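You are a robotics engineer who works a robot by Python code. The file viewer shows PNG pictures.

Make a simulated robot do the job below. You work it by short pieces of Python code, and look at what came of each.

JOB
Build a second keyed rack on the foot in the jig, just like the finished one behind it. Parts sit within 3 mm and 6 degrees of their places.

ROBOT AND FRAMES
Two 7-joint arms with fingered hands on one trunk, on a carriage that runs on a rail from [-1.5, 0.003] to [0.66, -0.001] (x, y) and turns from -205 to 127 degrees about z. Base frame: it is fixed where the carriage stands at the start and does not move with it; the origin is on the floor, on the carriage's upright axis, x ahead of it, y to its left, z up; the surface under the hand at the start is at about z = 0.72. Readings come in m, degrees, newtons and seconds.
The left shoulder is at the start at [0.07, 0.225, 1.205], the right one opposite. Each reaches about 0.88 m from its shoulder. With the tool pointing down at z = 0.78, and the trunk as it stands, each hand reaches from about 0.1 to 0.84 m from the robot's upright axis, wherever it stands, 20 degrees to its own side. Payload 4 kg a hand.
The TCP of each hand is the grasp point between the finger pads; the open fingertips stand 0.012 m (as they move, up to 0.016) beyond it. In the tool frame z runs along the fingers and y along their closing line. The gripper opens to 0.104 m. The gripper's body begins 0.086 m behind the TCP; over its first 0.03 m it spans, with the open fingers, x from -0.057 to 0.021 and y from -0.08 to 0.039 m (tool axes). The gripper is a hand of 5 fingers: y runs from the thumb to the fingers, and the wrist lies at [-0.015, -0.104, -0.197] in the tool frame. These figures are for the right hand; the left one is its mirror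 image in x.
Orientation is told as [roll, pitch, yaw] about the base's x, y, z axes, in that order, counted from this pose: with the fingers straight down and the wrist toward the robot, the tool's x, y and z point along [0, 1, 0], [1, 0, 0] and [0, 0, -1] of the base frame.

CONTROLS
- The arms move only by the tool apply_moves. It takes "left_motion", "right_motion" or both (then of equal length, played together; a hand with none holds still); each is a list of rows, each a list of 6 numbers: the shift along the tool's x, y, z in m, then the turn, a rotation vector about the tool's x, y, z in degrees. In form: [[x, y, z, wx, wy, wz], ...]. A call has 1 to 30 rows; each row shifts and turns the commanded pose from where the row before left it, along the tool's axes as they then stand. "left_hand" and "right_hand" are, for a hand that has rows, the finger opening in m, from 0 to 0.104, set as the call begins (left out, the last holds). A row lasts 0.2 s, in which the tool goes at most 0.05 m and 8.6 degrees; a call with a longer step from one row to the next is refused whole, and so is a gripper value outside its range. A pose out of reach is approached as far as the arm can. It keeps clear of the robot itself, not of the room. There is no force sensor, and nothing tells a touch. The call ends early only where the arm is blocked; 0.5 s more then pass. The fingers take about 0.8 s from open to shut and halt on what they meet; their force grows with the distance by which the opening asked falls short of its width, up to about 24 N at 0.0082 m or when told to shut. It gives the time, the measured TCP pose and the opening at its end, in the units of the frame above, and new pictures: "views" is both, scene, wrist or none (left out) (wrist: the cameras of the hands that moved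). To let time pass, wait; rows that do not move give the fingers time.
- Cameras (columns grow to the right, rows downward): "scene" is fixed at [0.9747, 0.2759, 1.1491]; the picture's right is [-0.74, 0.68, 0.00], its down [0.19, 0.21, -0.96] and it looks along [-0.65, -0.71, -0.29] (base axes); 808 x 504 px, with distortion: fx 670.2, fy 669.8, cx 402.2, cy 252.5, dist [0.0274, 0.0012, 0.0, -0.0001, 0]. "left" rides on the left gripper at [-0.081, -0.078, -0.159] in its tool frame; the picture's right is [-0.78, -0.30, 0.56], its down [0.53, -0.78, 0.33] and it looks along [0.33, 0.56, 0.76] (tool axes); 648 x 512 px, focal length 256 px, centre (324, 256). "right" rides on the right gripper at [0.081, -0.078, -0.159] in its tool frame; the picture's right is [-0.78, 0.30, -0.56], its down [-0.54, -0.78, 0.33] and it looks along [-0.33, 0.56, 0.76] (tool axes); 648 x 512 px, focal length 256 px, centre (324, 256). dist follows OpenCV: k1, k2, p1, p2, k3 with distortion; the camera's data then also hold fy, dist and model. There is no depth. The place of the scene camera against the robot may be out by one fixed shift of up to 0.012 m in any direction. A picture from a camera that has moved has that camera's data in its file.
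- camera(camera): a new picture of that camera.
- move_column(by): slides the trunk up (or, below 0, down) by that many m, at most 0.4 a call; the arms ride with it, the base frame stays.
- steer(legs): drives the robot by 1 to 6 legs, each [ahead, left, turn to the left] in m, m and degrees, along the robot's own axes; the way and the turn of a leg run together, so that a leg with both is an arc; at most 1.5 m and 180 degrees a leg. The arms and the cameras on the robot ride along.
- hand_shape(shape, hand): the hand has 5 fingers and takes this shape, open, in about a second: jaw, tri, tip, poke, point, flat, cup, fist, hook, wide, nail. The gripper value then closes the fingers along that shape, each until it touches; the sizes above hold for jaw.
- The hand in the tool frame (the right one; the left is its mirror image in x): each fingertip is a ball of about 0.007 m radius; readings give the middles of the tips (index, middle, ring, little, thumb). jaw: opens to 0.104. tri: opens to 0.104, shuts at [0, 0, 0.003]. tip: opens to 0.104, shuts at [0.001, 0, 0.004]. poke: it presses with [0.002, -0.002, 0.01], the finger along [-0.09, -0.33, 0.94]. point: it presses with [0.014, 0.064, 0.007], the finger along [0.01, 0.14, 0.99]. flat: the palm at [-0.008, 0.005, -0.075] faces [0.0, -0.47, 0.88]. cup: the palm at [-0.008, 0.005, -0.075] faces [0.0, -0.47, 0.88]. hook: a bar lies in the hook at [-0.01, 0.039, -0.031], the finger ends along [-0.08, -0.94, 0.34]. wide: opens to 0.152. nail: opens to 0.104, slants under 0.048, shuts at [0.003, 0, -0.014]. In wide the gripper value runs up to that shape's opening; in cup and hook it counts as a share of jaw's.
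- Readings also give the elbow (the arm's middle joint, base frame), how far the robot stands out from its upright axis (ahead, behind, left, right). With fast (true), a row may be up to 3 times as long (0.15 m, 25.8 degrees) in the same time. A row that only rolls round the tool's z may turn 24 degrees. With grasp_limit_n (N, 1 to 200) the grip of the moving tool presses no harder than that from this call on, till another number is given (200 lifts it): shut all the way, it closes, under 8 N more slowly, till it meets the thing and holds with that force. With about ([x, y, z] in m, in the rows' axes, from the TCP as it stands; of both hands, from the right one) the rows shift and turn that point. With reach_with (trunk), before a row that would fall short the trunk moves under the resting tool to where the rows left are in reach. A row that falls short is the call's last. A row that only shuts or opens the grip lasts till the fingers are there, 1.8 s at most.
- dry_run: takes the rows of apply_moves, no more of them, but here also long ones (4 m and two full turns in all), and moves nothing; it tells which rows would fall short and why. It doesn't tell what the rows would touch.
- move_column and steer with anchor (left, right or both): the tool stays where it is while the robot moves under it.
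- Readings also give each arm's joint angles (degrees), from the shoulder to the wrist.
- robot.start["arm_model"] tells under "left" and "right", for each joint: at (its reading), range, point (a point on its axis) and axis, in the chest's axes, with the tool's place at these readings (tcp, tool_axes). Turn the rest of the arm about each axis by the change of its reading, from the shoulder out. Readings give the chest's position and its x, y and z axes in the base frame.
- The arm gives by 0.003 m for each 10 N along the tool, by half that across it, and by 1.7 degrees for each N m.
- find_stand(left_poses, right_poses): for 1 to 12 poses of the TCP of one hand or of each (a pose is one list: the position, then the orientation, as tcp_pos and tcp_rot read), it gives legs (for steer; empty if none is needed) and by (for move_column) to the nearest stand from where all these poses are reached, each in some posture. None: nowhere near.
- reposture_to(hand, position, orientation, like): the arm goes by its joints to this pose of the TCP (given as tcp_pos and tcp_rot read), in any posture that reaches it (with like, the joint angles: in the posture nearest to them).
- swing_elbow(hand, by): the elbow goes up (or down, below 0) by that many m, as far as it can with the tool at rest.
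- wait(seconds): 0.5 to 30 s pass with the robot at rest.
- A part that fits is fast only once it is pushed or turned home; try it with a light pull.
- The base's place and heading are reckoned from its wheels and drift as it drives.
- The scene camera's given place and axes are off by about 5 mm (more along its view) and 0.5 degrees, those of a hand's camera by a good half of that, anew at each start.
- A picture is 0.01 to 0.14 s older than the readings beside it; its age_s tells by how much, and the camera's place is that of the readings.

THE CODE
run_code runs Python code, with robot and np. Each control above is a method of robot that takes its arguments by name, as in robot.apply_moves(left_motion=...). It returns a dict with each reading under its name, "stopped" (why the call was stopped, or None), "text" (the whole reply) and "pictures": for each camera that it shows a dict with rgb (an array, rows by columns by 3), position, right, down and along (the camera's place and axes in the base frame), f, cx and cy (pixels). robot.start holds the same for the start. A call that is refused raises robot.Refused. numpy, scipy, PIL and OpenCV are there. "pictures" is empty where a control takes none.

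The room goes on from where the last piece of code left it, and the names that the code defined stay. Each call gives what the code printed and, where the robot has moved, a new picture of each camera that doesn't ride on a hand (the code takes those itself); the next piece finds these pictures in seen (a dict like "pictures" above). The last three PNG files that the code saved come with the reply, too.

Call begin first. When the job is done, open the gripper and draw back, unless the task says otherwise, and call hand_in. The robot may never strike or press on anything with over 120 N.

Request:
begin()

```text
The code runs in /workdir/runs/start0.
time_s: 0.0
left_tcp_pos: [0.6512, -0.0059, 1.0528]
left_tcp_rot: [0.0, 0.1, 0.0]
left_grip_width: 0.1034
left_shape: jaw
left_fingertips: [[-0.006, 0.0586, 0.0023], [0.0114, 0.0589, 0.0044], [0.0281, 0.0602, -0.0001], [0.043, 0.0565, -0.0203], [-0.0006, -0.0585, 0.0025]]
left_joint angles: [69.1, 5.9, -50.9, 81.9, 28.2, -98.5, 49.2]
left_elbow: [0.3923, 0.2474, 1.0953]
right_tcp_pos: [0.3821, -0.4942, 0.9938]
right_tcp_rot: [0.0, -0.1, 0.0]
right_grip_width: 0.1037
right_shape: jaw
right_fingertips: [[0.0067, 0.058, 0.0031], [-0.0108, 0.0583, 0.0037], [-0.0275, 0.0592, 0.0009], [-0.0431, 0.0576, -0.0187], [0.0002, -0.0585, 0.0018]]
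right_joint angles: [-0.5, 137.2, -46.2, 122.6, 50.9, 4.9, 69.8]
right_elbow: [0.0848, -0.4684, 1.4452]
trunk travel left (down, up): [-0.7, 0.24]
robot x, y, heading: [-0.0006, 0.001, -0.1]
stands out: [0.881, 1.72, 0.319, 0.557]
chest position: [0.001, -0.0006, 1.2049]
chest axes: [[1.0, 0.0, 0.0], [0.0, 1.0, 0.0], [0.0, 0.0, 1.0]]
at 0 s; pictures: scene
```

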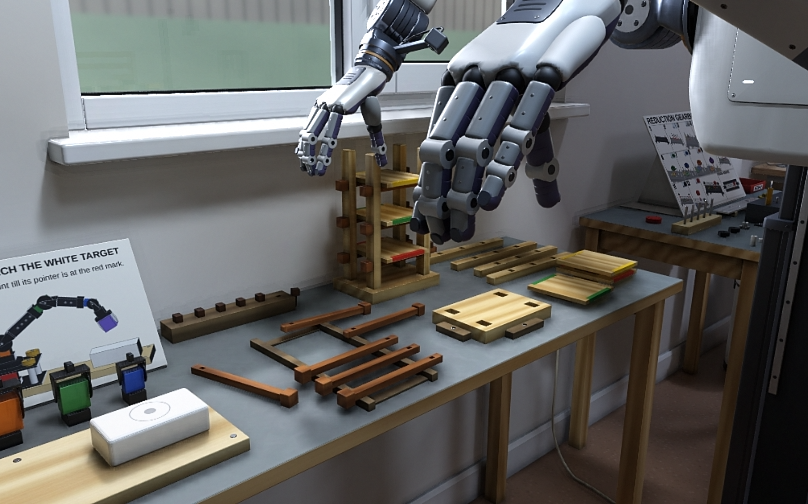

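```python
from PIL import Image
import cv2, json
print(robot.start.keys())
print(robot.start['arm_model'])
def save(p,name,scale=1,crop=None):
    im=Image.fromarray(p['rgb'])
    if crop: im=im.crop(crop)
    if scale!=1: im=im.resize((int(im.width*scale),int(im.height*scale)),Image.LANCZOS)
    im.save(name)
r=robot.camera(camera='scene'); ps=r['pictures']['scene']
print({k:v for k,v in ps.items() if k!='rgb'})
save(ps,'s.png',3,(150,130,690,430))
r=robot.camera(camera='left'); pl=r['pictures']['left']; save(pl,'l.png',2)
r=robot.camera(camera='right'); pr=r['pictures']['right']; save(pr,'r.png',2)
print({k:v for k,v in pl.items() if k!='rgb'})
print({k:v for k,v in pr.items() if k!='rgb'})
print(r['text'])
```

```text
dict_keys(['stopped', 'text', 'time_s', 'left_tcp_pos', 'left_tcp_rot', 'left_grip_width', 'left_shape', 'left_fingertips', 'left_joint angles', 'left_elbow', 'right_tcp_pos', 'right_tcp_rot', 'right_grip_width', 'right_shape', 'right_fingertips', 'right_joint angles', 'right_elbow', 'trunk travel left (down, up)', 'robot x, y, heading', 'stands out', 'chest position', 'chest axes', 'pictures', 'arm_model'])
{'left': {'at': [69.13, 5.94, -50.86, 81.94, 28.23, -98.45, 49.25], 'range': [[-66.0, 170.0], [-23.0, 147.0], [-147.0, 147.0], [2.0, 144.0], [-164.0, 164.0], [-115.0, 115.0], [-172.0, 172.0]], 'point': [[0.07, 0.155, 0.0], [0.07, 0.225, 0.0], [0.1648, 0.2355, -0.0361], [0.392, 0.2447, -0.1092], [0.4533, 0.1722, -0.066], [0.5463, 0.0092, 0.0441], [0.5793, 0.0092, 0.0002]], 'axis': [[0.0, -1.0, 0.0], [0.3562, 0.0, 0.9344], [-0.9294, -0.1035, 0.3543], [-0.2152, -0.6279, -0.748], [-0.4273, 0.7493, -0.506], [-0.605, -0.6528, -0.4558], [-0.6018, 0.0, 0.7987]], 'slides': [False, False, False, False, False, False, False], 'tcp': [0.6507, -0.0058, -0.1531],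 'tool_axes': [[0.0, 1.0, -0.0001], [1.0, 0.0, 0.0], [0.0, -0.0001, -1.0]]}, 'right': {'at': [-0.52, 137.22, -46.16, 122.62, 50.93, 4.89, 69.77], 'range': [[-66.0, 170.0], [-23.0, 147.0], [-147.0, 147.0], [2.0, 144.0], [-164.0, 164.0], [-115.0, 115.0], [-172.0, 172.0]], 'point': [[0.07, -0.155, 0.0], [0.07, -0.225, 0.0], [0.0707, -0.2943, 0.0749], [0.086, -0.4665, 0.2396], [0.1525, -0.4918, 0.1633], [0.2778, -0.5092, -0.0137], [0.3109, -0.5092, -0.0576]], 'axis': [[0.0, -1.0, 0.0], [-1.0, 0.0, 0.0091], [0.0067, -0.6792, 0.734], [0.7256, 0.5084, 0.4638], [0.5759, -0.0798, -0.8136], [0.7497, -0.3453, 0.5646], [0.6016, 0.0002, -0.7988]], 'slides': [False, False, False, False, False, False, False], 'tcp': [0.3822, -0.4942, -0.211], 'tool_axes': [[-0.0005, 1.0, -0.0001], [1.0, 0.0005, -0.0002], [-0.0002, -0.0001, -1.0]]}}
{'position': array([0.9747, 0.2759, 1.1491]), 'right': array([-0.7369,  0.6761,  0.    ]), 'down': array([ 0.1939,  0.2113, -0.958 ]), 'along': array([-0.6477, -0.7059, -0.2868]), 'f': 670.2, 'cx': 402.2, 'cy': 252.5, 'fy': 669.8, 'dist': array([ 0.0274,  0.0012,  0.    , -0.0001,  0.    ]), 'model': 'radial', 'age_s': 0.112}
{'position': array([ 0.5727, -0.0861,  1.2105]), 'right': array([-0.2963, -0.7761, -0.5568]), 'down': array([-0.7774,  0.5345, -0.3315]), 'along': array([ 0.5549,  0.3345, -0.7616]), 'f': 256.4, 'cx': 324.0, 'cy': 256.0, 'age_s': 0.12}
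{'position': array([ 0.3048, -0.4139,  1.1525]), 'right': array([ 0.2958, -0.7767,  0.556 ]), 'down': array([-0.777 , -0.5343, -0.3329]), 'along': array([ 0.5556, -0.3336, -0.7615]), 'f': 256.4, 'cx': 324.0, 'cy': 256.0, 'age_s': 0.13}
taken
at 0 s; pictures: s.png, l.png, r.png
```

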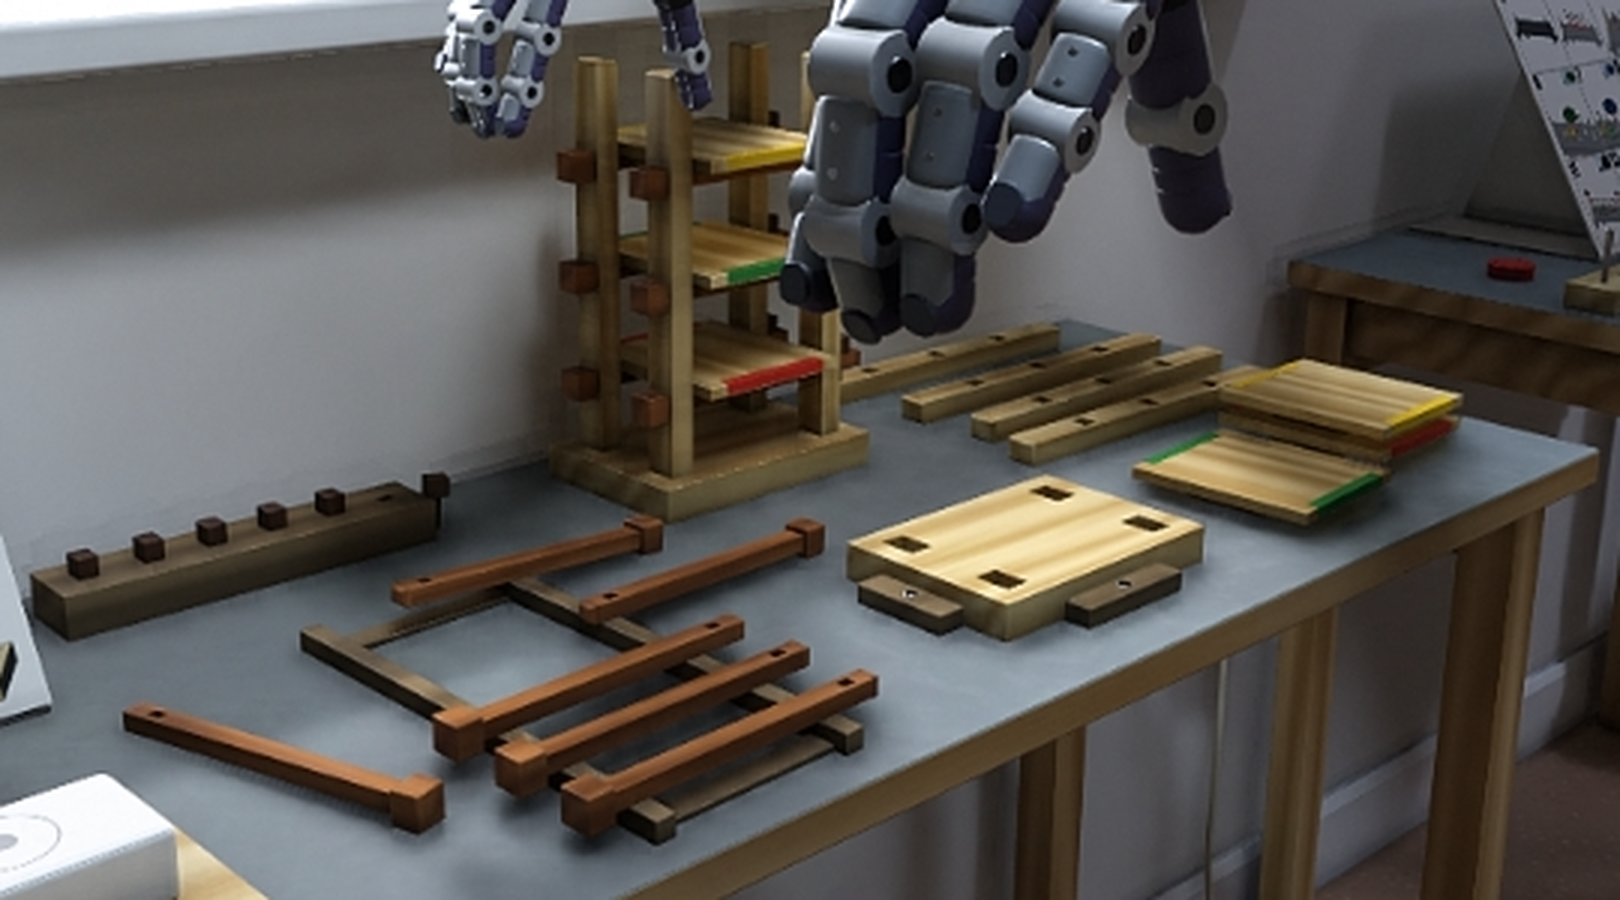

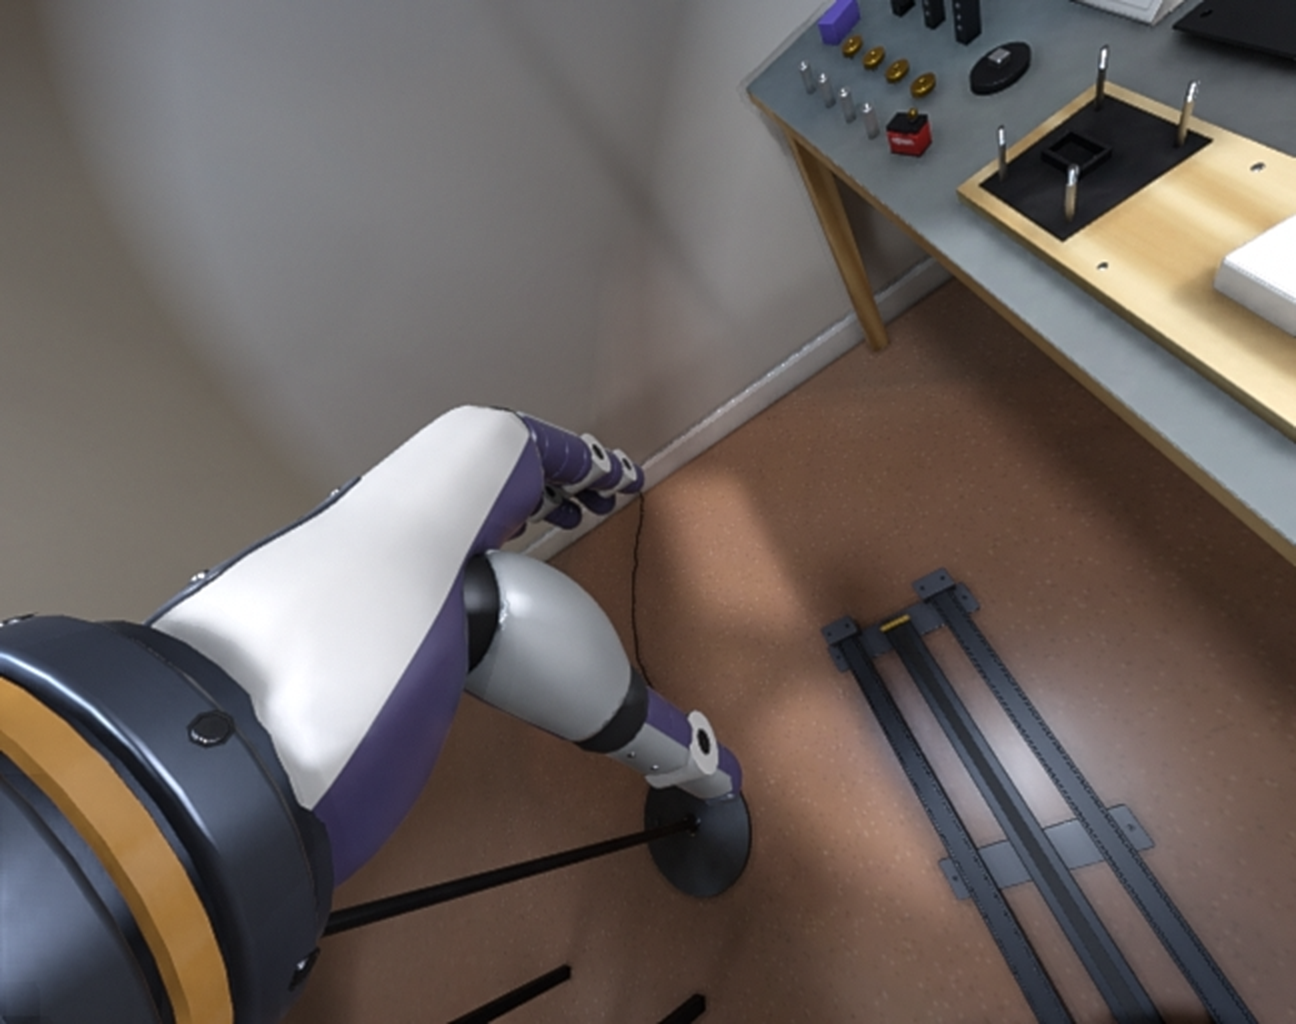

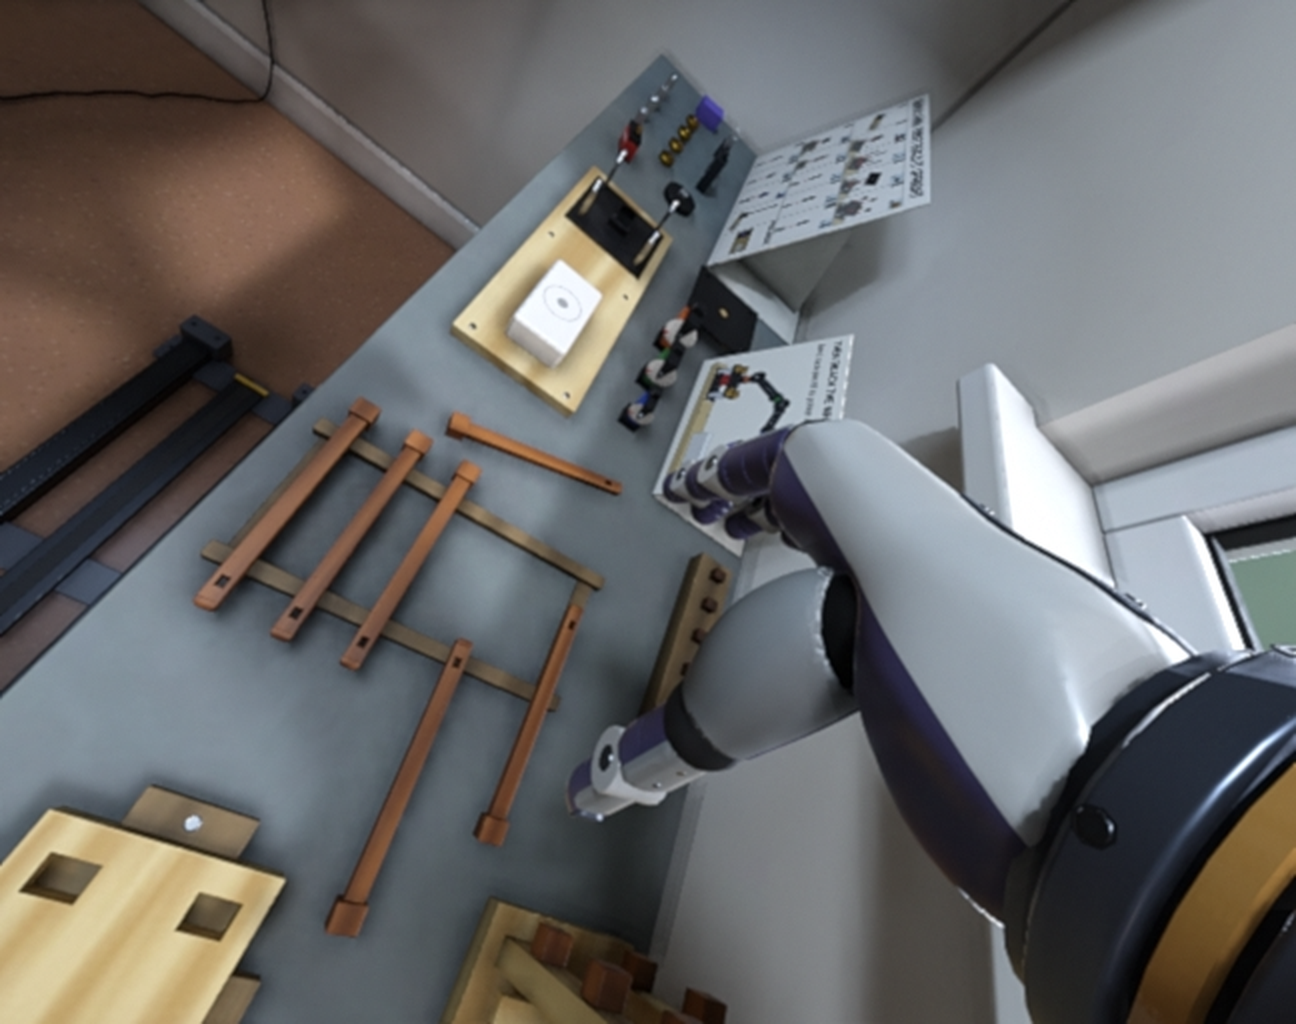

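```python
from scipy.spatial.transform import Rotation as Rot
import time
def ray(p,u,v):
    fx=p['f']; fy=p.get('fy',fx)
    if 'dist' in p:
        K=np.array([[fx,0,p['cx']],[0,fy,p['cy']],[0,0,1]])
        x,y=cv2.undistortPoints(np.array([[[u,v]]],float),K,np.array(p['dist'],float))[0,0]
    else:
        x=(u-p['cx'])/fx; y=(v-p['cy'])/fy
    d=np.array(p['right'])*x+np.array(p['down'])*y+np.array(p['along'])
    return np.array(p['position'],float),d/np.linalg.norm(d)
def onz(p,u,v,z):
    o,d=ray(p,u,v); return o+d*(z-o[2])/d[2]
def proj(p,X):
    X=np.atleast_2d(np.array(X,float))-np.array(p['position'])
    x=X@np.array(p['right']); y=X@np.array(p['down']); z=X@np.array(p['along'])
    x=x/z;y=y/z
    if 'dist' in p:
        k=p['dist']; r2=x*x+y*y; s=1+k[0]*r2+k[1]*r2*r2+k[4]*r2**3
        x,y=x*s+2*k[2]*x*y+k[3]*(r2+2*x*x), y*s+k[2]*(r2+2*y*y)+2*k[3]*x*y
    return np.stack([p['cx']+p['f']*x,p['cy']+p.get('fy',p['f'])*y],1)
def tri(obs):
    A=np.zeros((3,3));b=np.zeros(3)
    for p,u,v in obs:
        o,d=ray(p,u,v); M=np.eye(3)-np.outer(d,d); A+=M;b+=M@o
    X=np.linalg.solve(A,b)
    return X,[np.round(proj(p,X)[0]-[u,v],1) for p,u,v in obs]
np.set_printoptions(precision=4,suppress=True,linewidth=160)
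def S(u,v,z): return onz(ps,150+u/3,130+v/3,z)
for n,(u,v,z) in dict(foot_front=(1005,640,.72),foot_l=(848,578,.72),foot_r=(1203,562,.72),model_front=(668,520,.72),model_l=(550,475,.72),model_r=(868,462,.72),tabcorner=(1598,450,.72),tabback=(1065,320,.72),edge=(640,895,.72),keyblock1=(68,638,.72),keyblock2=(438,530,.72),post1=(1025,465,.72),green=(1310,527,.72),rail6a=(420,832,.72),rail6b=(130,732,.72)).items():
    print(n,S(u,v,z))
print(tri([(ps,150+1005/3,130+605/3),(pr,52/2,810/2)]))
print(tri([(ps,150+848/3,130+542/3),(pr,285/2,878/2)]))
```

```text
foot_front [ 0.2409 -0.3357  0.72  ]
foot_l [ 0.2422 -0.448   0.72  ]
foot_r [ 0.0786 -0.3299  0.72  ]
model_front [ 0.2579 -0.5831  0.72  ]
model_l [ 0.2617 -0.694   0.72  ]
model_r [ 0.0962 -0.5756  0.72  ]
tabcorner [-0.2716 -0.2713  0.72  ]
tabback [-0.2683 -0.7105  0.72  ]
edge [ 0.5325 -0.2744  0.72  ]
keyblock1 [ 0.5921 -0.6626  0.72  ]
keyblock2 [ 0.3675 -0.6618  0.72  ]
post1 [ 0.0262 -0.5037  0.72  ]
green [-0.0129 -0.3198  0.72  ]
rail6a [ 0.5691 -0.3749  0.72  ]
rail6b [ 0.6166 -0.5429  0.72  ]
(array([ 0.2393, -0.3435,  0.7356]), [array([-2.7,  0.5]), array([-6.5,  2.4])])
(array([ 0.2388, -0.4593,  0.737 ]), [array([-3.3,  0. ]), array([-5.7,  3. ])])
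at 0 s; pictures: none, as the robot has not moved
```

```python
R0=np.array([[0,1,0],[1,0,0],[0,0,-1]],float).T
def rpy2R(r): return Rot.from_euler('xyz',r,degrees=True).as_matrix()@R0
def R2rpy(R): return Rot.from_matrix(R@R0.T).as_euler('xyz',degrees=True)
def Rx(a): return Rot.from_euler('x',a,degrees=True).as_matrix()
def Ry(a): return Rot.from_euler('y',a,degrees=True).as_matrix()
def Rz(a): return Rot.from_euler('z',a,degrees=True).as_matrix()
ST={'last':robot.start}
CMD={}
def upd(r):
    if 'left_tcp_pos' in r: ST['last']=r
    return r
def meas(h):
    r=ST['last']; return np.array(r[h+'_tcp_pos'],float),rpy2R(r[h+'_tcp_rot'])
def sync(h=None):
    for k in ([h] if h else ['left','right']): CMD[k]=meas(k)
sync()
def mkrows(p0,Ra,p1,Rb,step=0.04,astep=7.5,n=None):
    rv=Rot.from_matrix(Ra.T@Rb).as_rotvec()
    if n is None: n=max(1,int(np.ceil(np.linalg.norm(p1-p0)/step-1e-9)),int(np.ceil(np.degrees(np.linalg.norm(rv))/astep-1e-9)))
    rows=[];R=Ra
    for i in range(n):
        rows.append([float(x) for x in list(R.T@(p1-p0)/n)+list(np.degrees(rv)/n)])
        R=R@Rot.from_rotvec(rv/n).as_matrix()
    return rows
def status(r=None,hs=('left','right')):
    r=r or ST['last']
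    for h in hs:
        print(h,r[h+'_tcp_pos'],r[h+'_tcp_rot'],'w',r[h+'_grip_width'],'J',r[h+'_joint angles'],'el',r[h+'_elbow'])
    print('t',r['time_s'],'base',r['robot x, y, heading'],'chest',r['chest position'],'stopped',r['stopped'])
def dry(h,wps):
    p,R=CMD[h]; rows=[]
    for q,Q in wps:
        q=np.array(q,float); rows+=mkrows(p,R,q,Q,n=1); p,R=q,Q
    r=robot.dry_run(**{h+'_motion':rows}); print(r['text']); return r
dry('left',[((0.36,0.2,1.1),rpy2R([0,0,0]))])
dry('right',[((0.36,-0.25,1.1),rpy2R([0,0,0]))])
```

```text
left hand would fall short: row 1 (row 1: joint 4 at its end (1 is at the shoulder); short by 0.05 m and 0.0 degrees; the last pose is in reach with the trunk moved by -0.1 m; with reach_with the robot looks for a place from which the rows are in reach)
left fingertips at the last pose, as now bent (base frame): [[0.417, 0.194, 1.096], [0.418, 0.211, 1.095], [0.419, 0.228, 1.099], [0.416, 0.243, 1.118], [0.3, 0.2, 1.096]]
right hand would fall short: row 1 (row 1: joint 2, 4 at its end (1 is at the shoulder); short by 0.102 m and 0.0 degrees; the last pose is in reach with the trunk moved by -0.1 m; with reach_with the robot looks for a place from which the rows are in reach)
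right fingertips at the last pose, as now bent (base frame): [[0.418, -0.244, 1.097], [0.419, -0.261, 1.096], [0.419, -0.278, 1.1], [0.417, -0.293, 1.119], [0.301, -0.25, 1.098]]
at 0 s; pictures: scene
```

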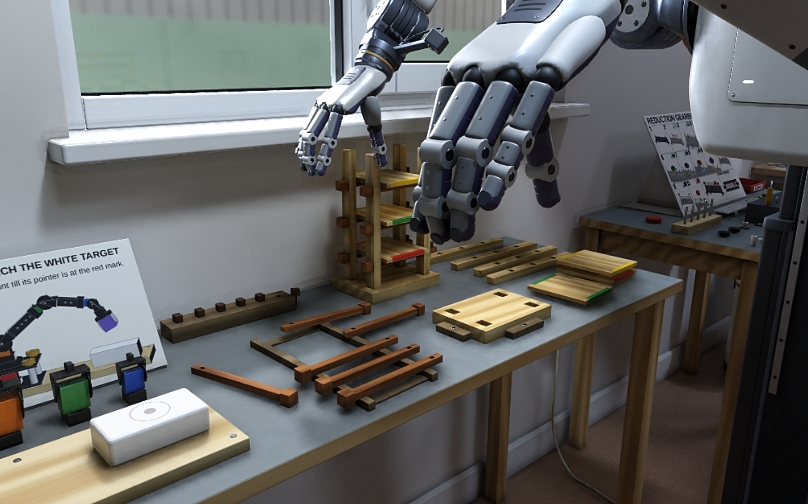

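```python
AM=robot.start['arm_model']
def fk(h,q,full=False):
    m=AM[h]; T=np.eye(4); pts=[];axs=[]
    for i in range(7):
        a=np.array(m['axis'][i]);a=a/np.linalg.norm(a); p=np.array(m['point'][i])
        pts.append(T[:3,:3]@p+T[:3,3]); axs.append(T[:3,:3]@a)
        R=Rot.from_rotvec(a*np.radians(q[i]-m['at'][i])).as_matrix()
        Ti=np.eye(4);Ti[:3,:3]=R;Ti[:3,3]=p-R@p
        T=T@Ti
    P=T[:3,:3]@np.array(m['tcp'])+T[:3,3]; R=T[:3,:3]@np.array(m['tool_axes']).T
    return (P,R,np.array(pts),np.array(axs)) if full else (P,R)
def play(hrows,grip=None,views=None,**kw):
    a={h+'_motion':rows for h,rows in hrows.items()}
    for h,g in (grip or {}).items(): a[h+'_hand']=float(g)
    if views: a['views']=views
    a.update(kw)
    return upd(robot.apply_moves(**a))
def go(h,p=None,R=None,g=None,step=0.04,astep=7.5,n=None,hold=0,quiet=False,**kw):
    p0,Ra=CMD[h]
    p=p0.copy() if p is None else np.array(p,float); R=Ra if R is None else R
    rows=mkrows(p0,Ra,p,R,step,astep,n)+[[0.]*6]*hold
    for i in range(0,len(rows),30):
        r=play({h:rows[i:i+30]},{h:g} if (g is not None and i==0) else None,**kw)
        if r['stopped']: break
    mp,mR=meas(h)
    e=mp-p; ea=np.degrees(Rot.from_matrix(mR@R.T).as_rotvec())
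    if r['stopped']:
        print('STOPPED',r['stopped']); print(r['text']); sync(h)
    else: CMD[h]=(p,R)
    if not quiet or r['stopped']: print(h,'at',mp,r[h+'_tcp_rot'],'err mm',np.round(e*1000,1),'deg',np.round(ea,1),'w',r[h+'_grip_width'])
    return r
r=upd(robot.move_column(by=0.2)); print(r['text']); sync()
dry('left',[((0.38,0.2,1.12),rpy2R([0,0,0]))])
dry('right',[((0.38,-0.3,1.12),rpy2R([0,0,0]))])
```

```text
time_s: 3.1
left_tcp_pos: [0.6508, -0.0051, 1.2511]
left_tcp_rot: [0.0, 0.1, 0.0]
left_grip_width: 0.1034
left_shape: jaw
left_fingertips: [[-0.006, 0.0586, 0.0023], [0.0114, 0.0589, 0.0044], [0.0281, 0.0602, -0.0001], [0.043, 0.0565, -0.0203], [-0.0006, -0.0585, 0.0025]]
left_joint angles: [69.3, 5.9, -50.8, 81.9, 28.3, -98.5, 49.2]
left_elbow: [0.3926, 0.2454, 1.2925]
right_tcp_pos: [0.3837, -0.494, 1.1937]
right_tcp_rot: [0.0, -0.1, 0.0]
right_grip_width: 0.1037
right_shape: jaw
right_fingertips: [[0.0067, 0.058, 0.0031], [-0.0108, 0.0583, 0.0037], [-0.0275, 0.0592, 0.0009], [-0.0431, 0.0576, -0.0187], [0.0002, -0.0585, 0.0018]]
right_joint angles: [-0.6, 137.7, -46.2, 122.6, 50.8, 5.3, 70.2]
right_elbow: [0.0872, -0.4645, 1.6445]
trunk travel left (down, up): [-0.9, 0.04]
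robot x, y, heading: [-0.0006, 0.001, -0.1]
stands out: [0.881, 1.72, 0.319, 0.557]
chest position: [0.0012, 0.0, 1.4017]
chest axes: [[1.0, 0.0, -0.0004], [0.0, 1.0, -0.0001], [0.0004, 0.0001, 1.0]]
left hand would fall short: row 1 (row 1: joint 4 at its end (1 is at the shoulder); short by 0.03 m and 0.0 degrees; the last pose is in reach with the trunk moved by -0.25 m; with reach_with the robot looks for a place from which the rows are in reach)
left fingertips at the last pose, as now bent (base frame): [[0.438, 0.193, 1.117], [0.439, 0.21, 1.116], [0.44, 0.227, 1.12], [0.437, 0.242, 1.139], [0.321, 0.199, 1.118]]
right hand would fall short: row 1 (row 1: joint 4 at its end (1 is at the shoulder); short by 0.011 m and 0.0 degrees; the last pose is in reach with the trunk moved by -0.2 m; with reach_with the robot looks for a place from which the rows are in reach)
right fingertips at the last pose, as now bent (base frame): [[0.436, -0.294, 1.117], [0.437, -0.311, 1.116], [0.437, -0.328, 1.12], [0.435, -0.343, 1.139], [0.319, -0.3, 1.118]]
at 3 s; pictures: scene
```

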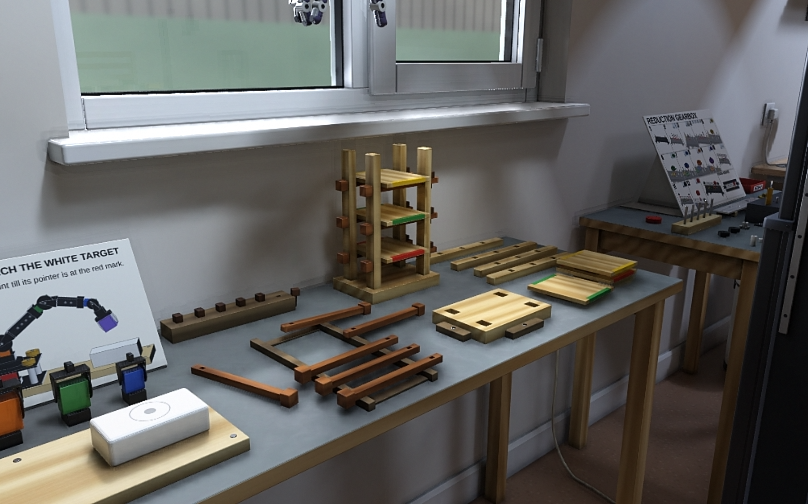

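```python
def snap(c,n=1):
    acc=None
    for i in range(n):
        p=robot.camera(camera=c)['pictures'][c]
        acc=p['rgb'].astype(float) if acc is None else acc+p['rgb']
    p=dict(p); p['rgb']=np.clip(acc/n+0.5,0,255).astype(np.uint8)
    if c!='scene':
        p['tcp'],p['R']=meas(c); p['hand']=c
    return p
def gam(p,g=0.7):
    q=dict(p); q['rgb']=(255*(p['rgb']/255.)**g).astype(np.uint8); return q
S0=snap('scene',6)
save(gam(S0),'a.png',7,(320,135,460,310))
save(gam(S0),'b.png',7,(420,225,650,350))
save(gam(S0),'c.png',5,(150,275,460,420))
```

```text
at 3 s; pictures: a.png, b.png, c.png
```

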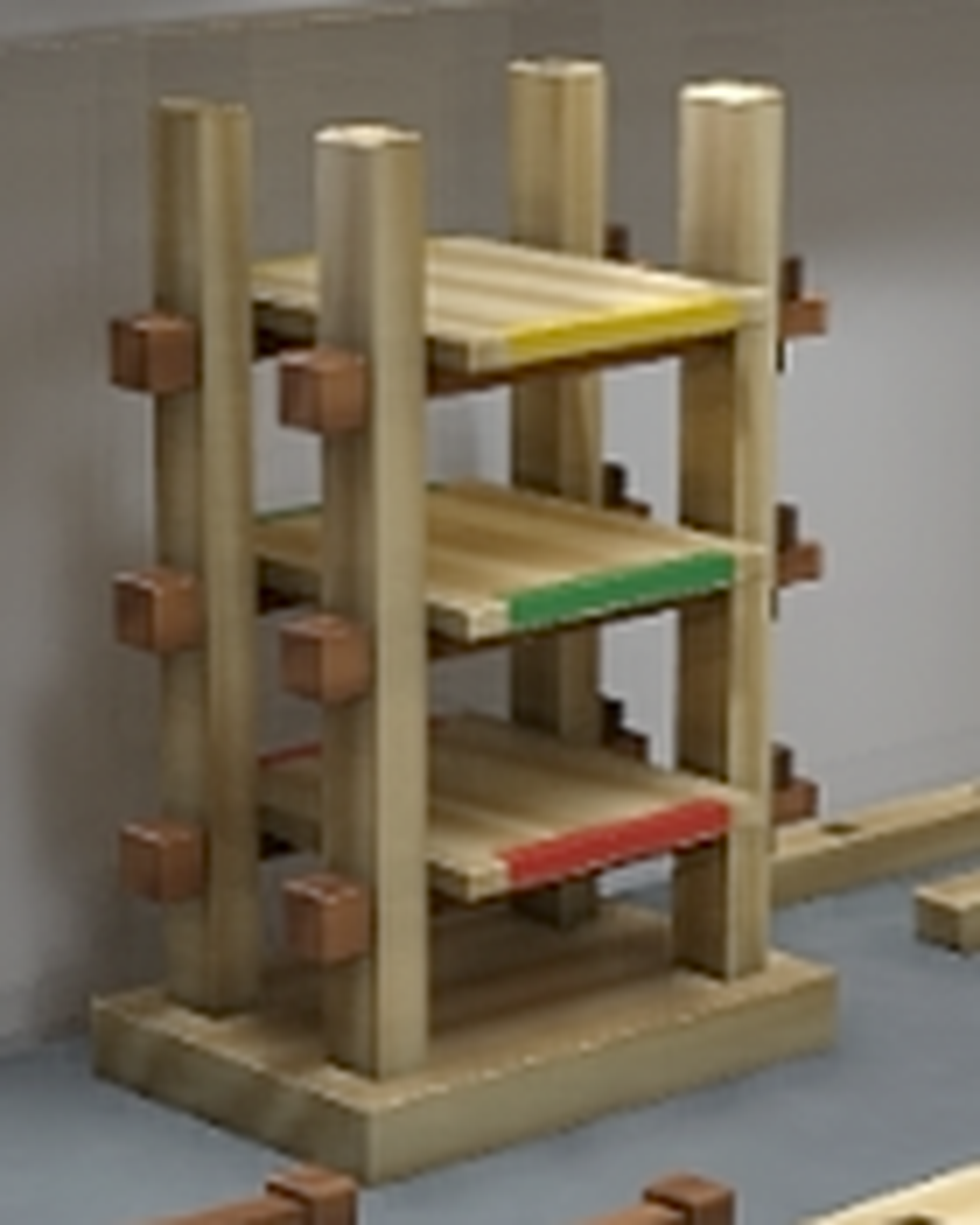

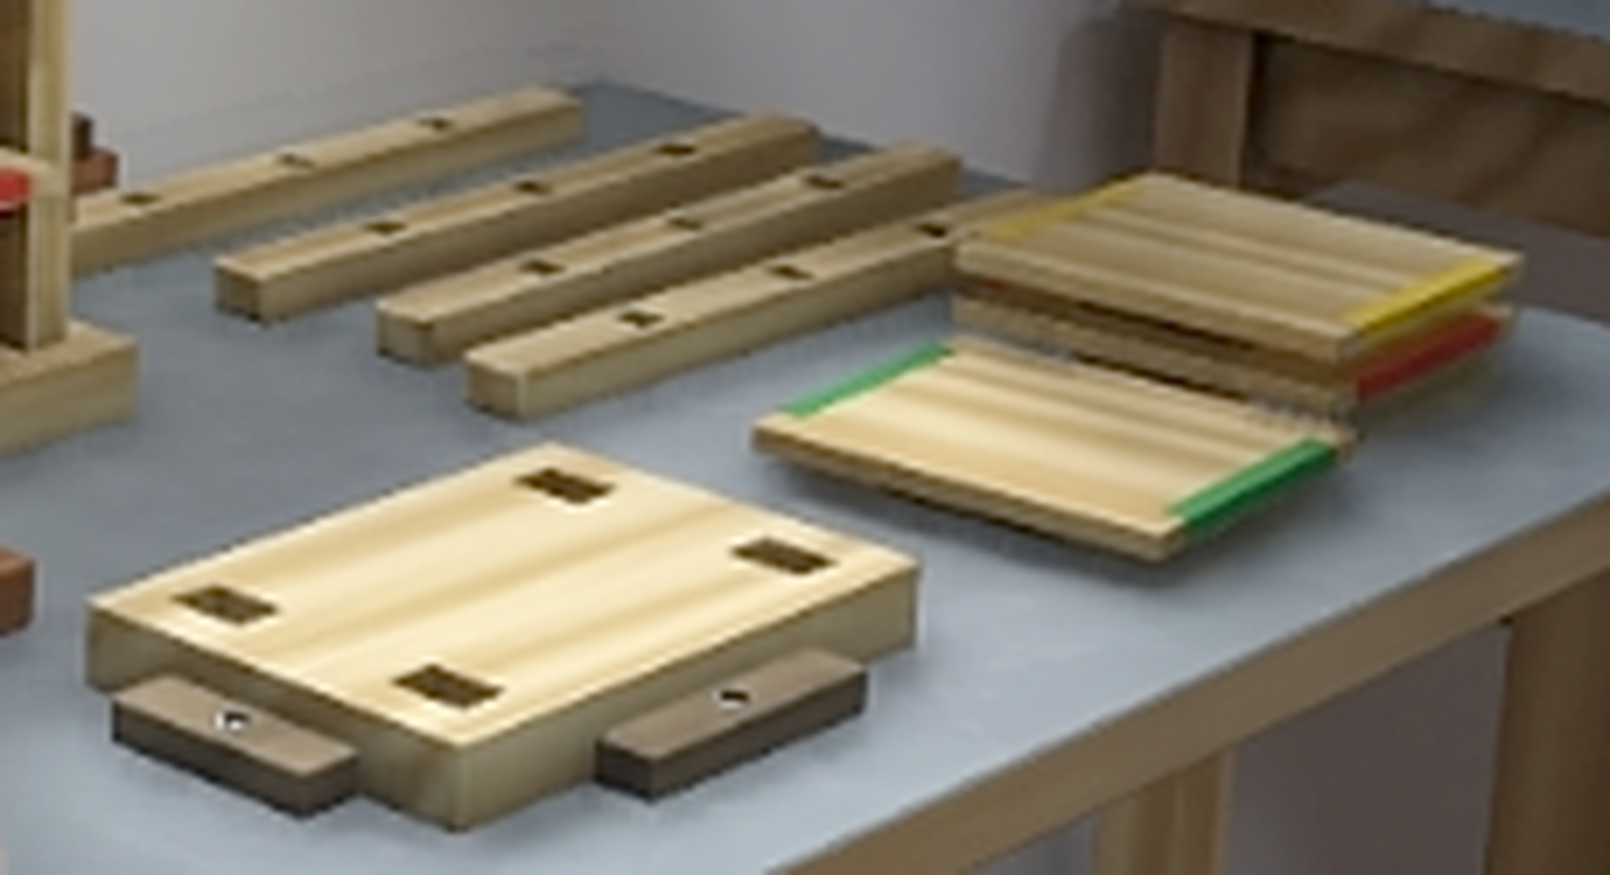

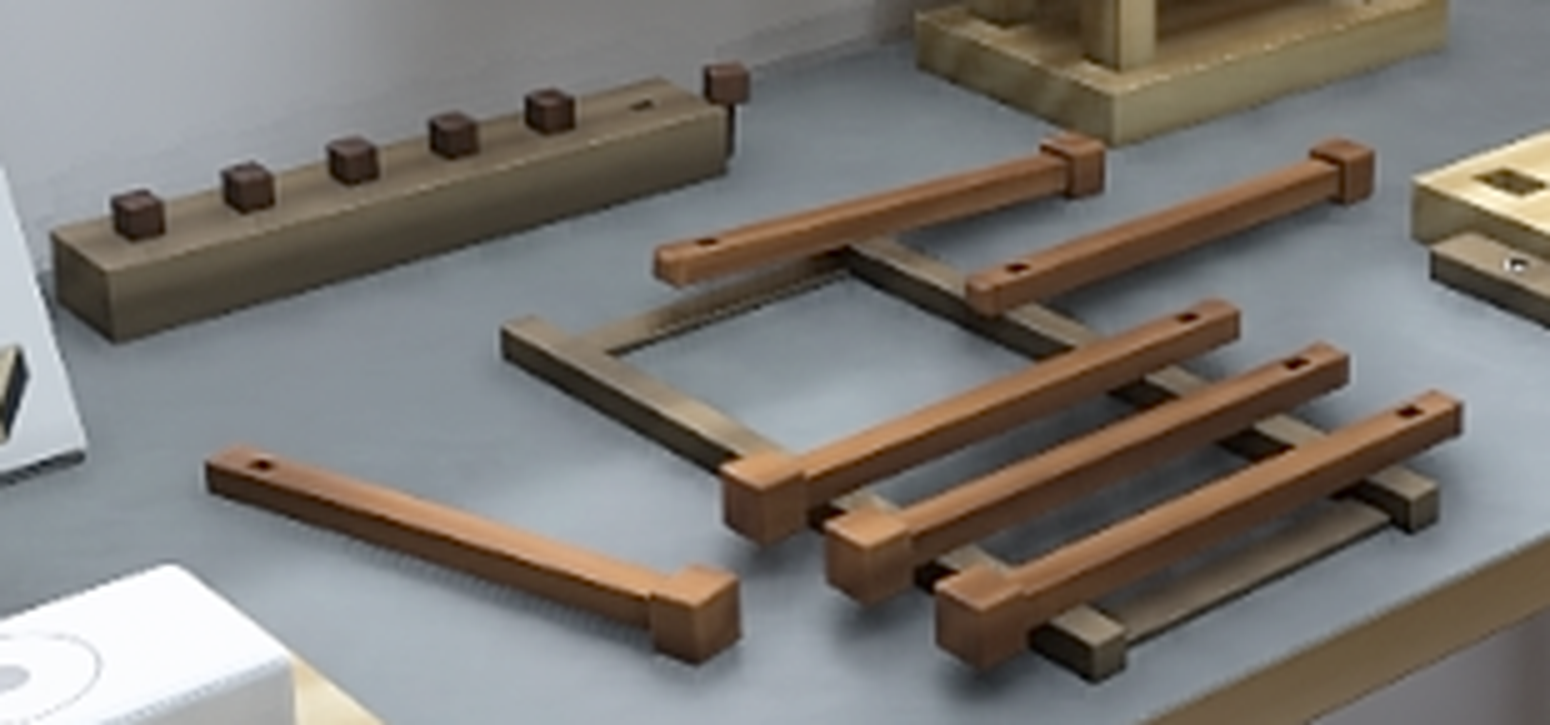

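```python
go('left',(0.42,0.25,1.10),rpy2R([0,0,0]))
go('right',(0.42,-0.3,1.10),rpy2R([0,0,0]))
status()
print(ST['last']['stands out'])
```

```text
left at [0.4204 0.2498 1.1028] [0.0, 0.1, 0.0] err mm [ 0.4 -0.2  2.8] deg [0.  0.1 0. ] w 0.1037
right at [ 0.4161 -0.3015  1.1006] [-0.1, -0.1, 0.0] err mm [-3.9 -1.5  0.6] deg [-0.1 -0.1 -0. ] w 0.1037
left [0.4199, 0.2498, 1.103] [0.0, 0.1, 0.0] w 0.1037 J [28.5, 68.9, -47.7, 138.8, 32.0, -75.7, 64.9] el [0.1485, 0.5363, 1.292]
right [0.4161, -0.3015, 1.1006] [-0.1, -0.1, 0.0] w 0.1037 J [0.6, 72.0, -17.6, 137.1, 36.1, -68.9, 54.5] el [0.0899, -0.5448, 1.2924]
t 7.7 base [-0.0006, 0.001, -0.1] chest [0.0006, 0.0003, 1.4053] stopped None
[0.881, 1.72, 0.61, 0.624]
at 8 s; pictures: scene
```

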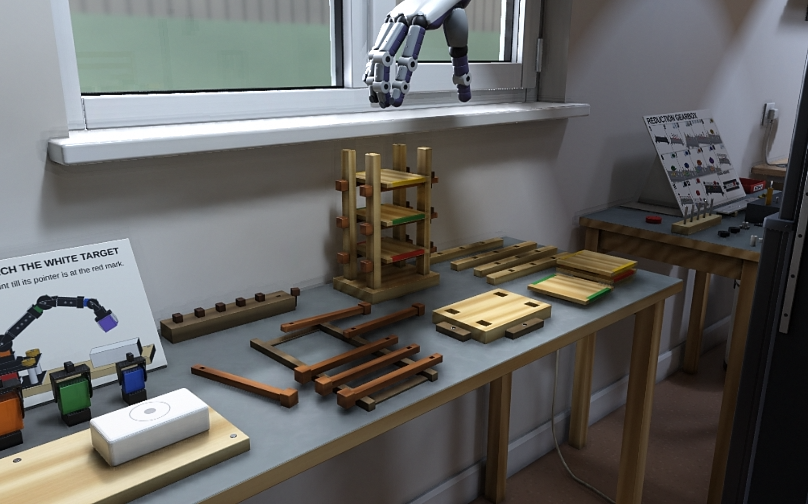

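```python
r=upd(robot.steer(legs=[[0.16,0,0],[0,0,-90]])); print(r['text']); 
r=upd(robot.wait(seconds=1)); sync(); status()
L=snap('left',3);Rr=snap('right',3)
save(gam(L),'l.png',2);save(gam(Rr),'r.png',2)
```

```text
time_s: 12.8
left_tcp_pos: [0.623, 0.1588, 1.1027]
left_tcp_rot: [-0.1, 0.0, -11.7]
left_grip_width: 0.1037
left_shape: jaw
left_fingertips: [[-0.006, 0.0586, 0.0023], [0.0114, 0.0589, 0.0044], [0.0281, 0.0602, -0.0001], [0.043, 0.0565, -0.0203], [-0.0006, -0.0585, 0.0025]]
left_joint angles: [28.5, 68.9, -47.7, 138.8, 32.0, -75.7, 64.9]
left_elbow: [0.4158, 0.4961, 1.2903]
right_tcp_pos: [0.5083, -0.3781, 1.1012]
right_tcp_rot: [0.0, 0.0, -11.6]
right_grip_width: 0.1039
right_shape: jaw
right_fingertips: [[0.0067, 0.058, 0.0031], [-0.0108, 0.0583, 0.0037], [-0.0275, 0.0592, 0.0009], [-0.0431, 0.0576, -0.0187], [0.0002, -0.0585, 0.0018]]
right_joint angles: [0.5, 72.1, -17.5, 137.0, 36.2, -68.7, 54.5]
right_elbow: [0.1382, -0.5551, 1.2965]
trunk travel left (down, up): [-0.9, 0.04]
robot x, y, heading: [0.1578, 0.0, -11.6]
stands out: [0.73, 1.868, 0.61, 0.624]
chest position: [0.1625, 0.0002, 1.4051]
chest axes: [[0.9794, -0.2017, 0.0], [0.2017, 0.9794, 0.0], [0.0, 0.0, 1.0]]
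stopped in leg 2: the robot was blocked (the scanner: something stands in an arm's way); the commanded pose is now the measured one
left [0.623, 0.1587, 1.1027] [-0.1, 0.0, -11.7] w 0.1037 J [28.5, 68.9, -47.7, 138.8, 32.0, -75.7, 64.9] el [0.4158, 0.4961, 1.2903]
right [0.5083, -0.3782, 1.1012] [0.0, 0.0, -11.6] w 0.1039 J [0.5, 72.1, -17.5, 137.0, 36.2, -68.7, 54.5] el [0.1382, -0.5551, 1.2965]
t 13.8 base [0.1578, 0.0, -11.6] chest [0.1625, 0.0002, 1.4051] stopped None
at 14 s; pictures: scene, l.png, r.png
```

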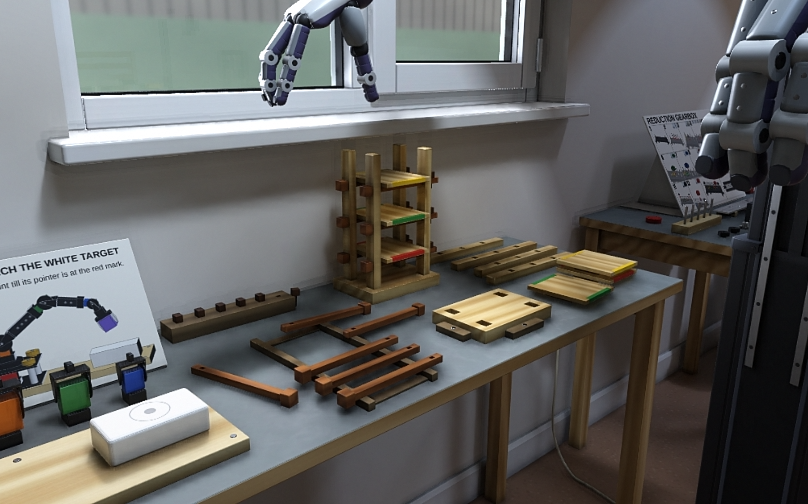

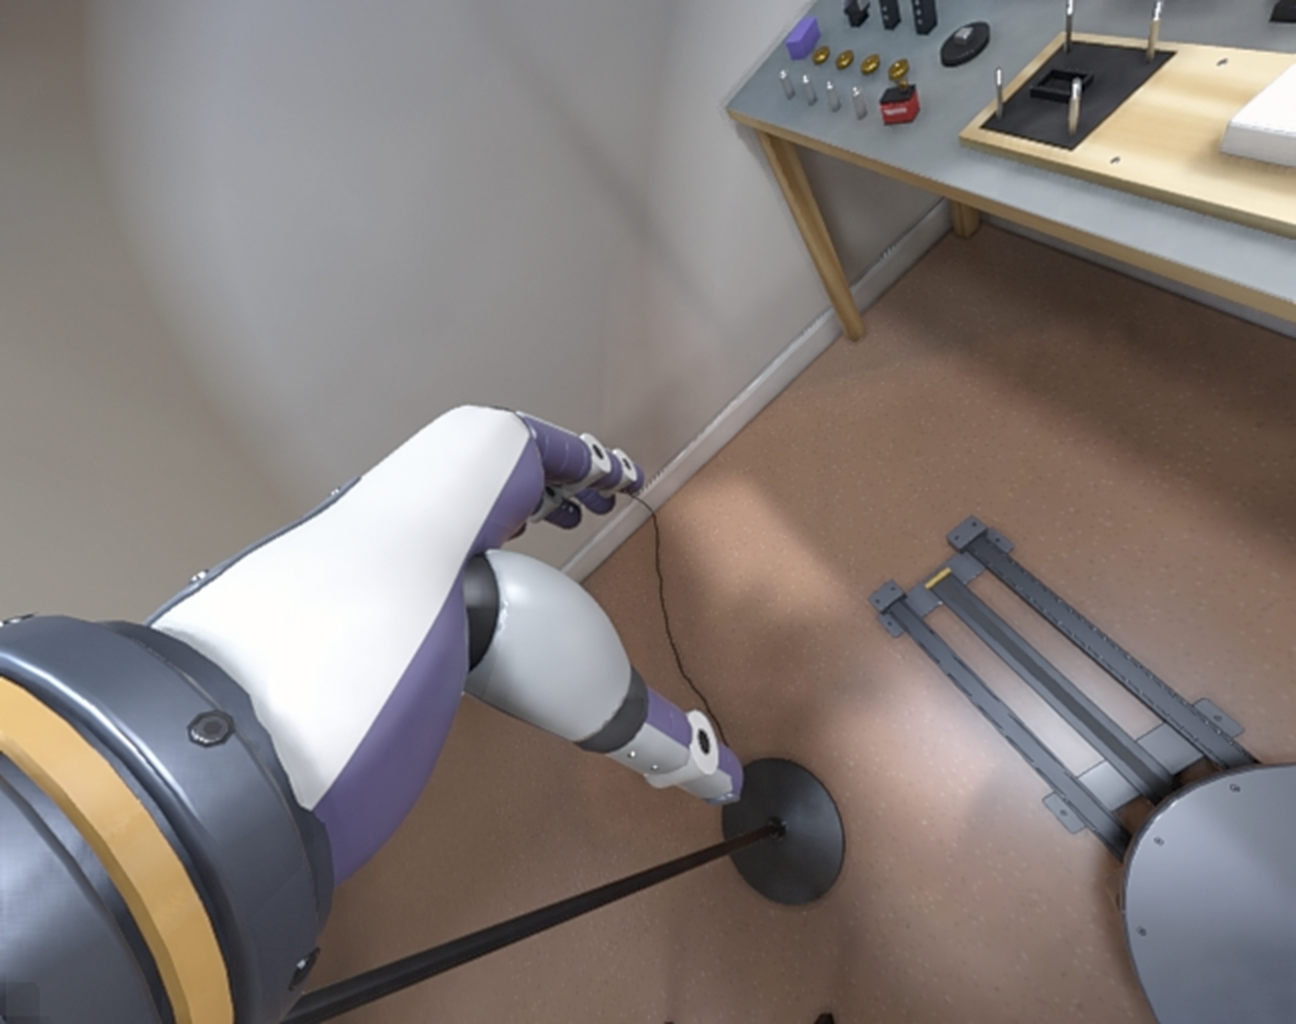

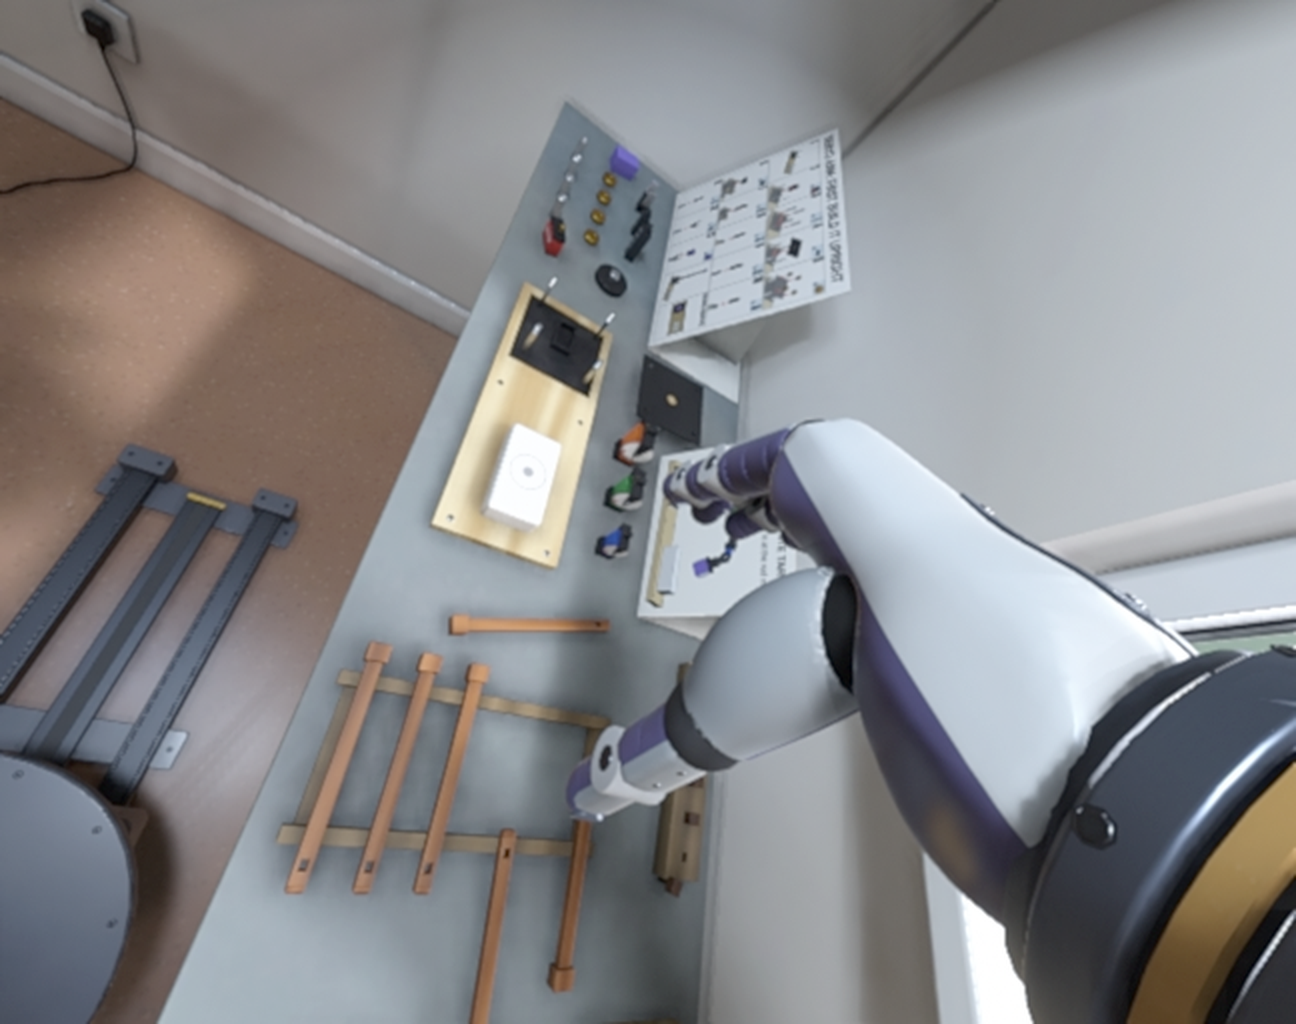

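```python
print('stand',onz(L,783/2,830/2,0.02), onz(L,825/2,1018/2,0.0))
print('sill',tri([(S0,62,143),(pr,990/2,365/2)]),tri([(S0,62,163),(pr,958/2,380/2)]),tri([(S0,49,141),(pr,1035/2,405/2)]))
for h in ['right','left']:
    r=upd(robot.swing_elbow(hand=h,by=-0.15)); print(r['text'][-200:])
sync();status();print(r['stands out'])
```

```text
stand [0.6311 0.599  0.02  ] [0.3482 0.7291 0.    ]
sill (array([ 0.6981, -0.6954,  1.0322]), [array([-0.4, -0.9]), array([-0.9,  0.4])]) (array([ 0.7017, -0.6965,  1.0063]), [array([-0.6, -1.3]), array([-1.2,  0.6])]) (array([ 0.6988, -0.7522,  1.0332]), [array([-1.3, -3.6]), array([-3.6,  1.5])])
, y, heading: [0.1578, 0.0, -11.6]
stands out: [0.73, 1.868, 0.61, 0.53]
chest position: [0.1626, 0.0006, 1.4051]
chest axes: [[0.9794, -0.2017, 0.0], [0.2017, 0.9794, -0.0003], [0.0001, 0.0003, 1.0]]
ng: [0.1578, 0.0001, -11.6]
stands out: [0.73, 1.868, 0.519, 0.531]
chest position: [0.1612, -0.0012, 1.4062]
chest axes: [[0.9794, -0.2017, 0.0001], [0.2017, 0.9794, 0.0005], [-0.0002, -0.0005, 1.0]]
left [0.6225, 0.1583, 1.1023] [-0.2, 0.1, -11.7] w 0.1037 J [2.0, 40.4, -10.2, 138.7, 25.0, -92.0, 35.3] el [0.3489, 0.4136, 1.1458]
right [0.5076, -0.3777, 1.1003] [0.0, 0.0, -11.6] w 0.1039 J [-6.4, 41.6, 3.3, 137.0, 31.5, -87.1, 27.2] el [0.1307, -0.454, 1.1505]
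t 16.8 base [0.1578, 0.0001, -11.6] chest [0.1612, -0.0012, 1.4062] stopped None
[0.73, 1.868, 0.519, 0.531]
at 17 s; pictures: scene
```

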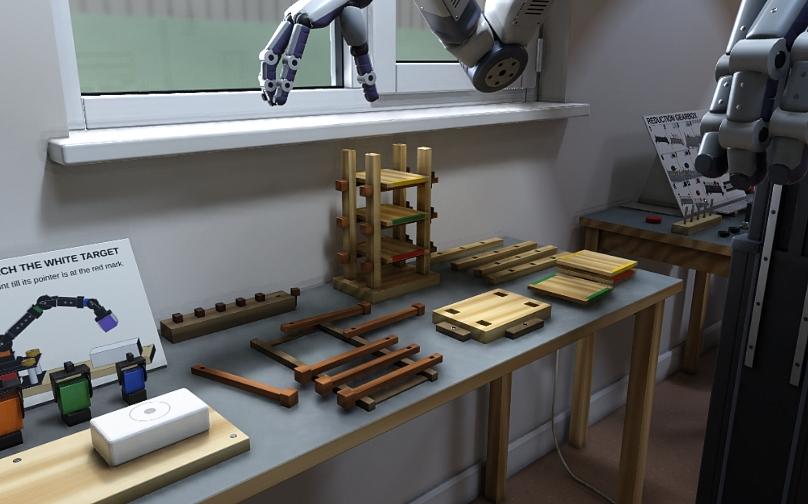

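```python
r=upd(robot.steer(legs=[[0,0,-78.4]])); print(r['text'][-400:]); 
r=upd(robot.wait(seconds=1)); sync(); status()
L=snap('left',3);Rr=snap('right',3)
save(gam(L),'l.png',2);save(gam(Rr),'r.png',2)
```

```text
6, -0.0187], [0.0002, -0.0585, 0.0018]]
right_joint angles: [-6.5, 41.6, 3.4, 137.0, 31.5, -87.0, 27.1]
right_elbow: [-0.2914, -0.0536, 1.1508]
trunk travel left (down, up): [-0.901, 0.039]
robot x, y, heading: [0.166, -0.0007, -90.5]
stands out: [0.496, 0.228, 0.72, 1.882]
chest position: [0.16, -0.0005, 1.4052]
chest axes: [[-0.0118, -0.9999, 0.0], [0.9999, -0.0118, 0.0004], [-0.0004, 0.0, 1.0]]
left [0.4058, -0.4226, 1.1031] [0.1, 0.0, -90.7] w 0.1037 J [2.0, 40.5, -10.4, 138.7, 24.9, -91.9, 35.4] el [0.603, -0.105, 1.1463]
right [-0.143, -0.4118, 1.1006] [0.0, 0.0, -90.6] w 0.1039 J [-6.4, 41.6, 3.3, 137.0, 31.5, -87.1, 27.2] el [-0.2932, -0.059, 1.1519]
t 21.4 base [0.166, -0.0007, -90.4] chest [0.162, 0.001, 1.4054] stopped None
at 21 s; pictures: scene, l.png, r.png
```

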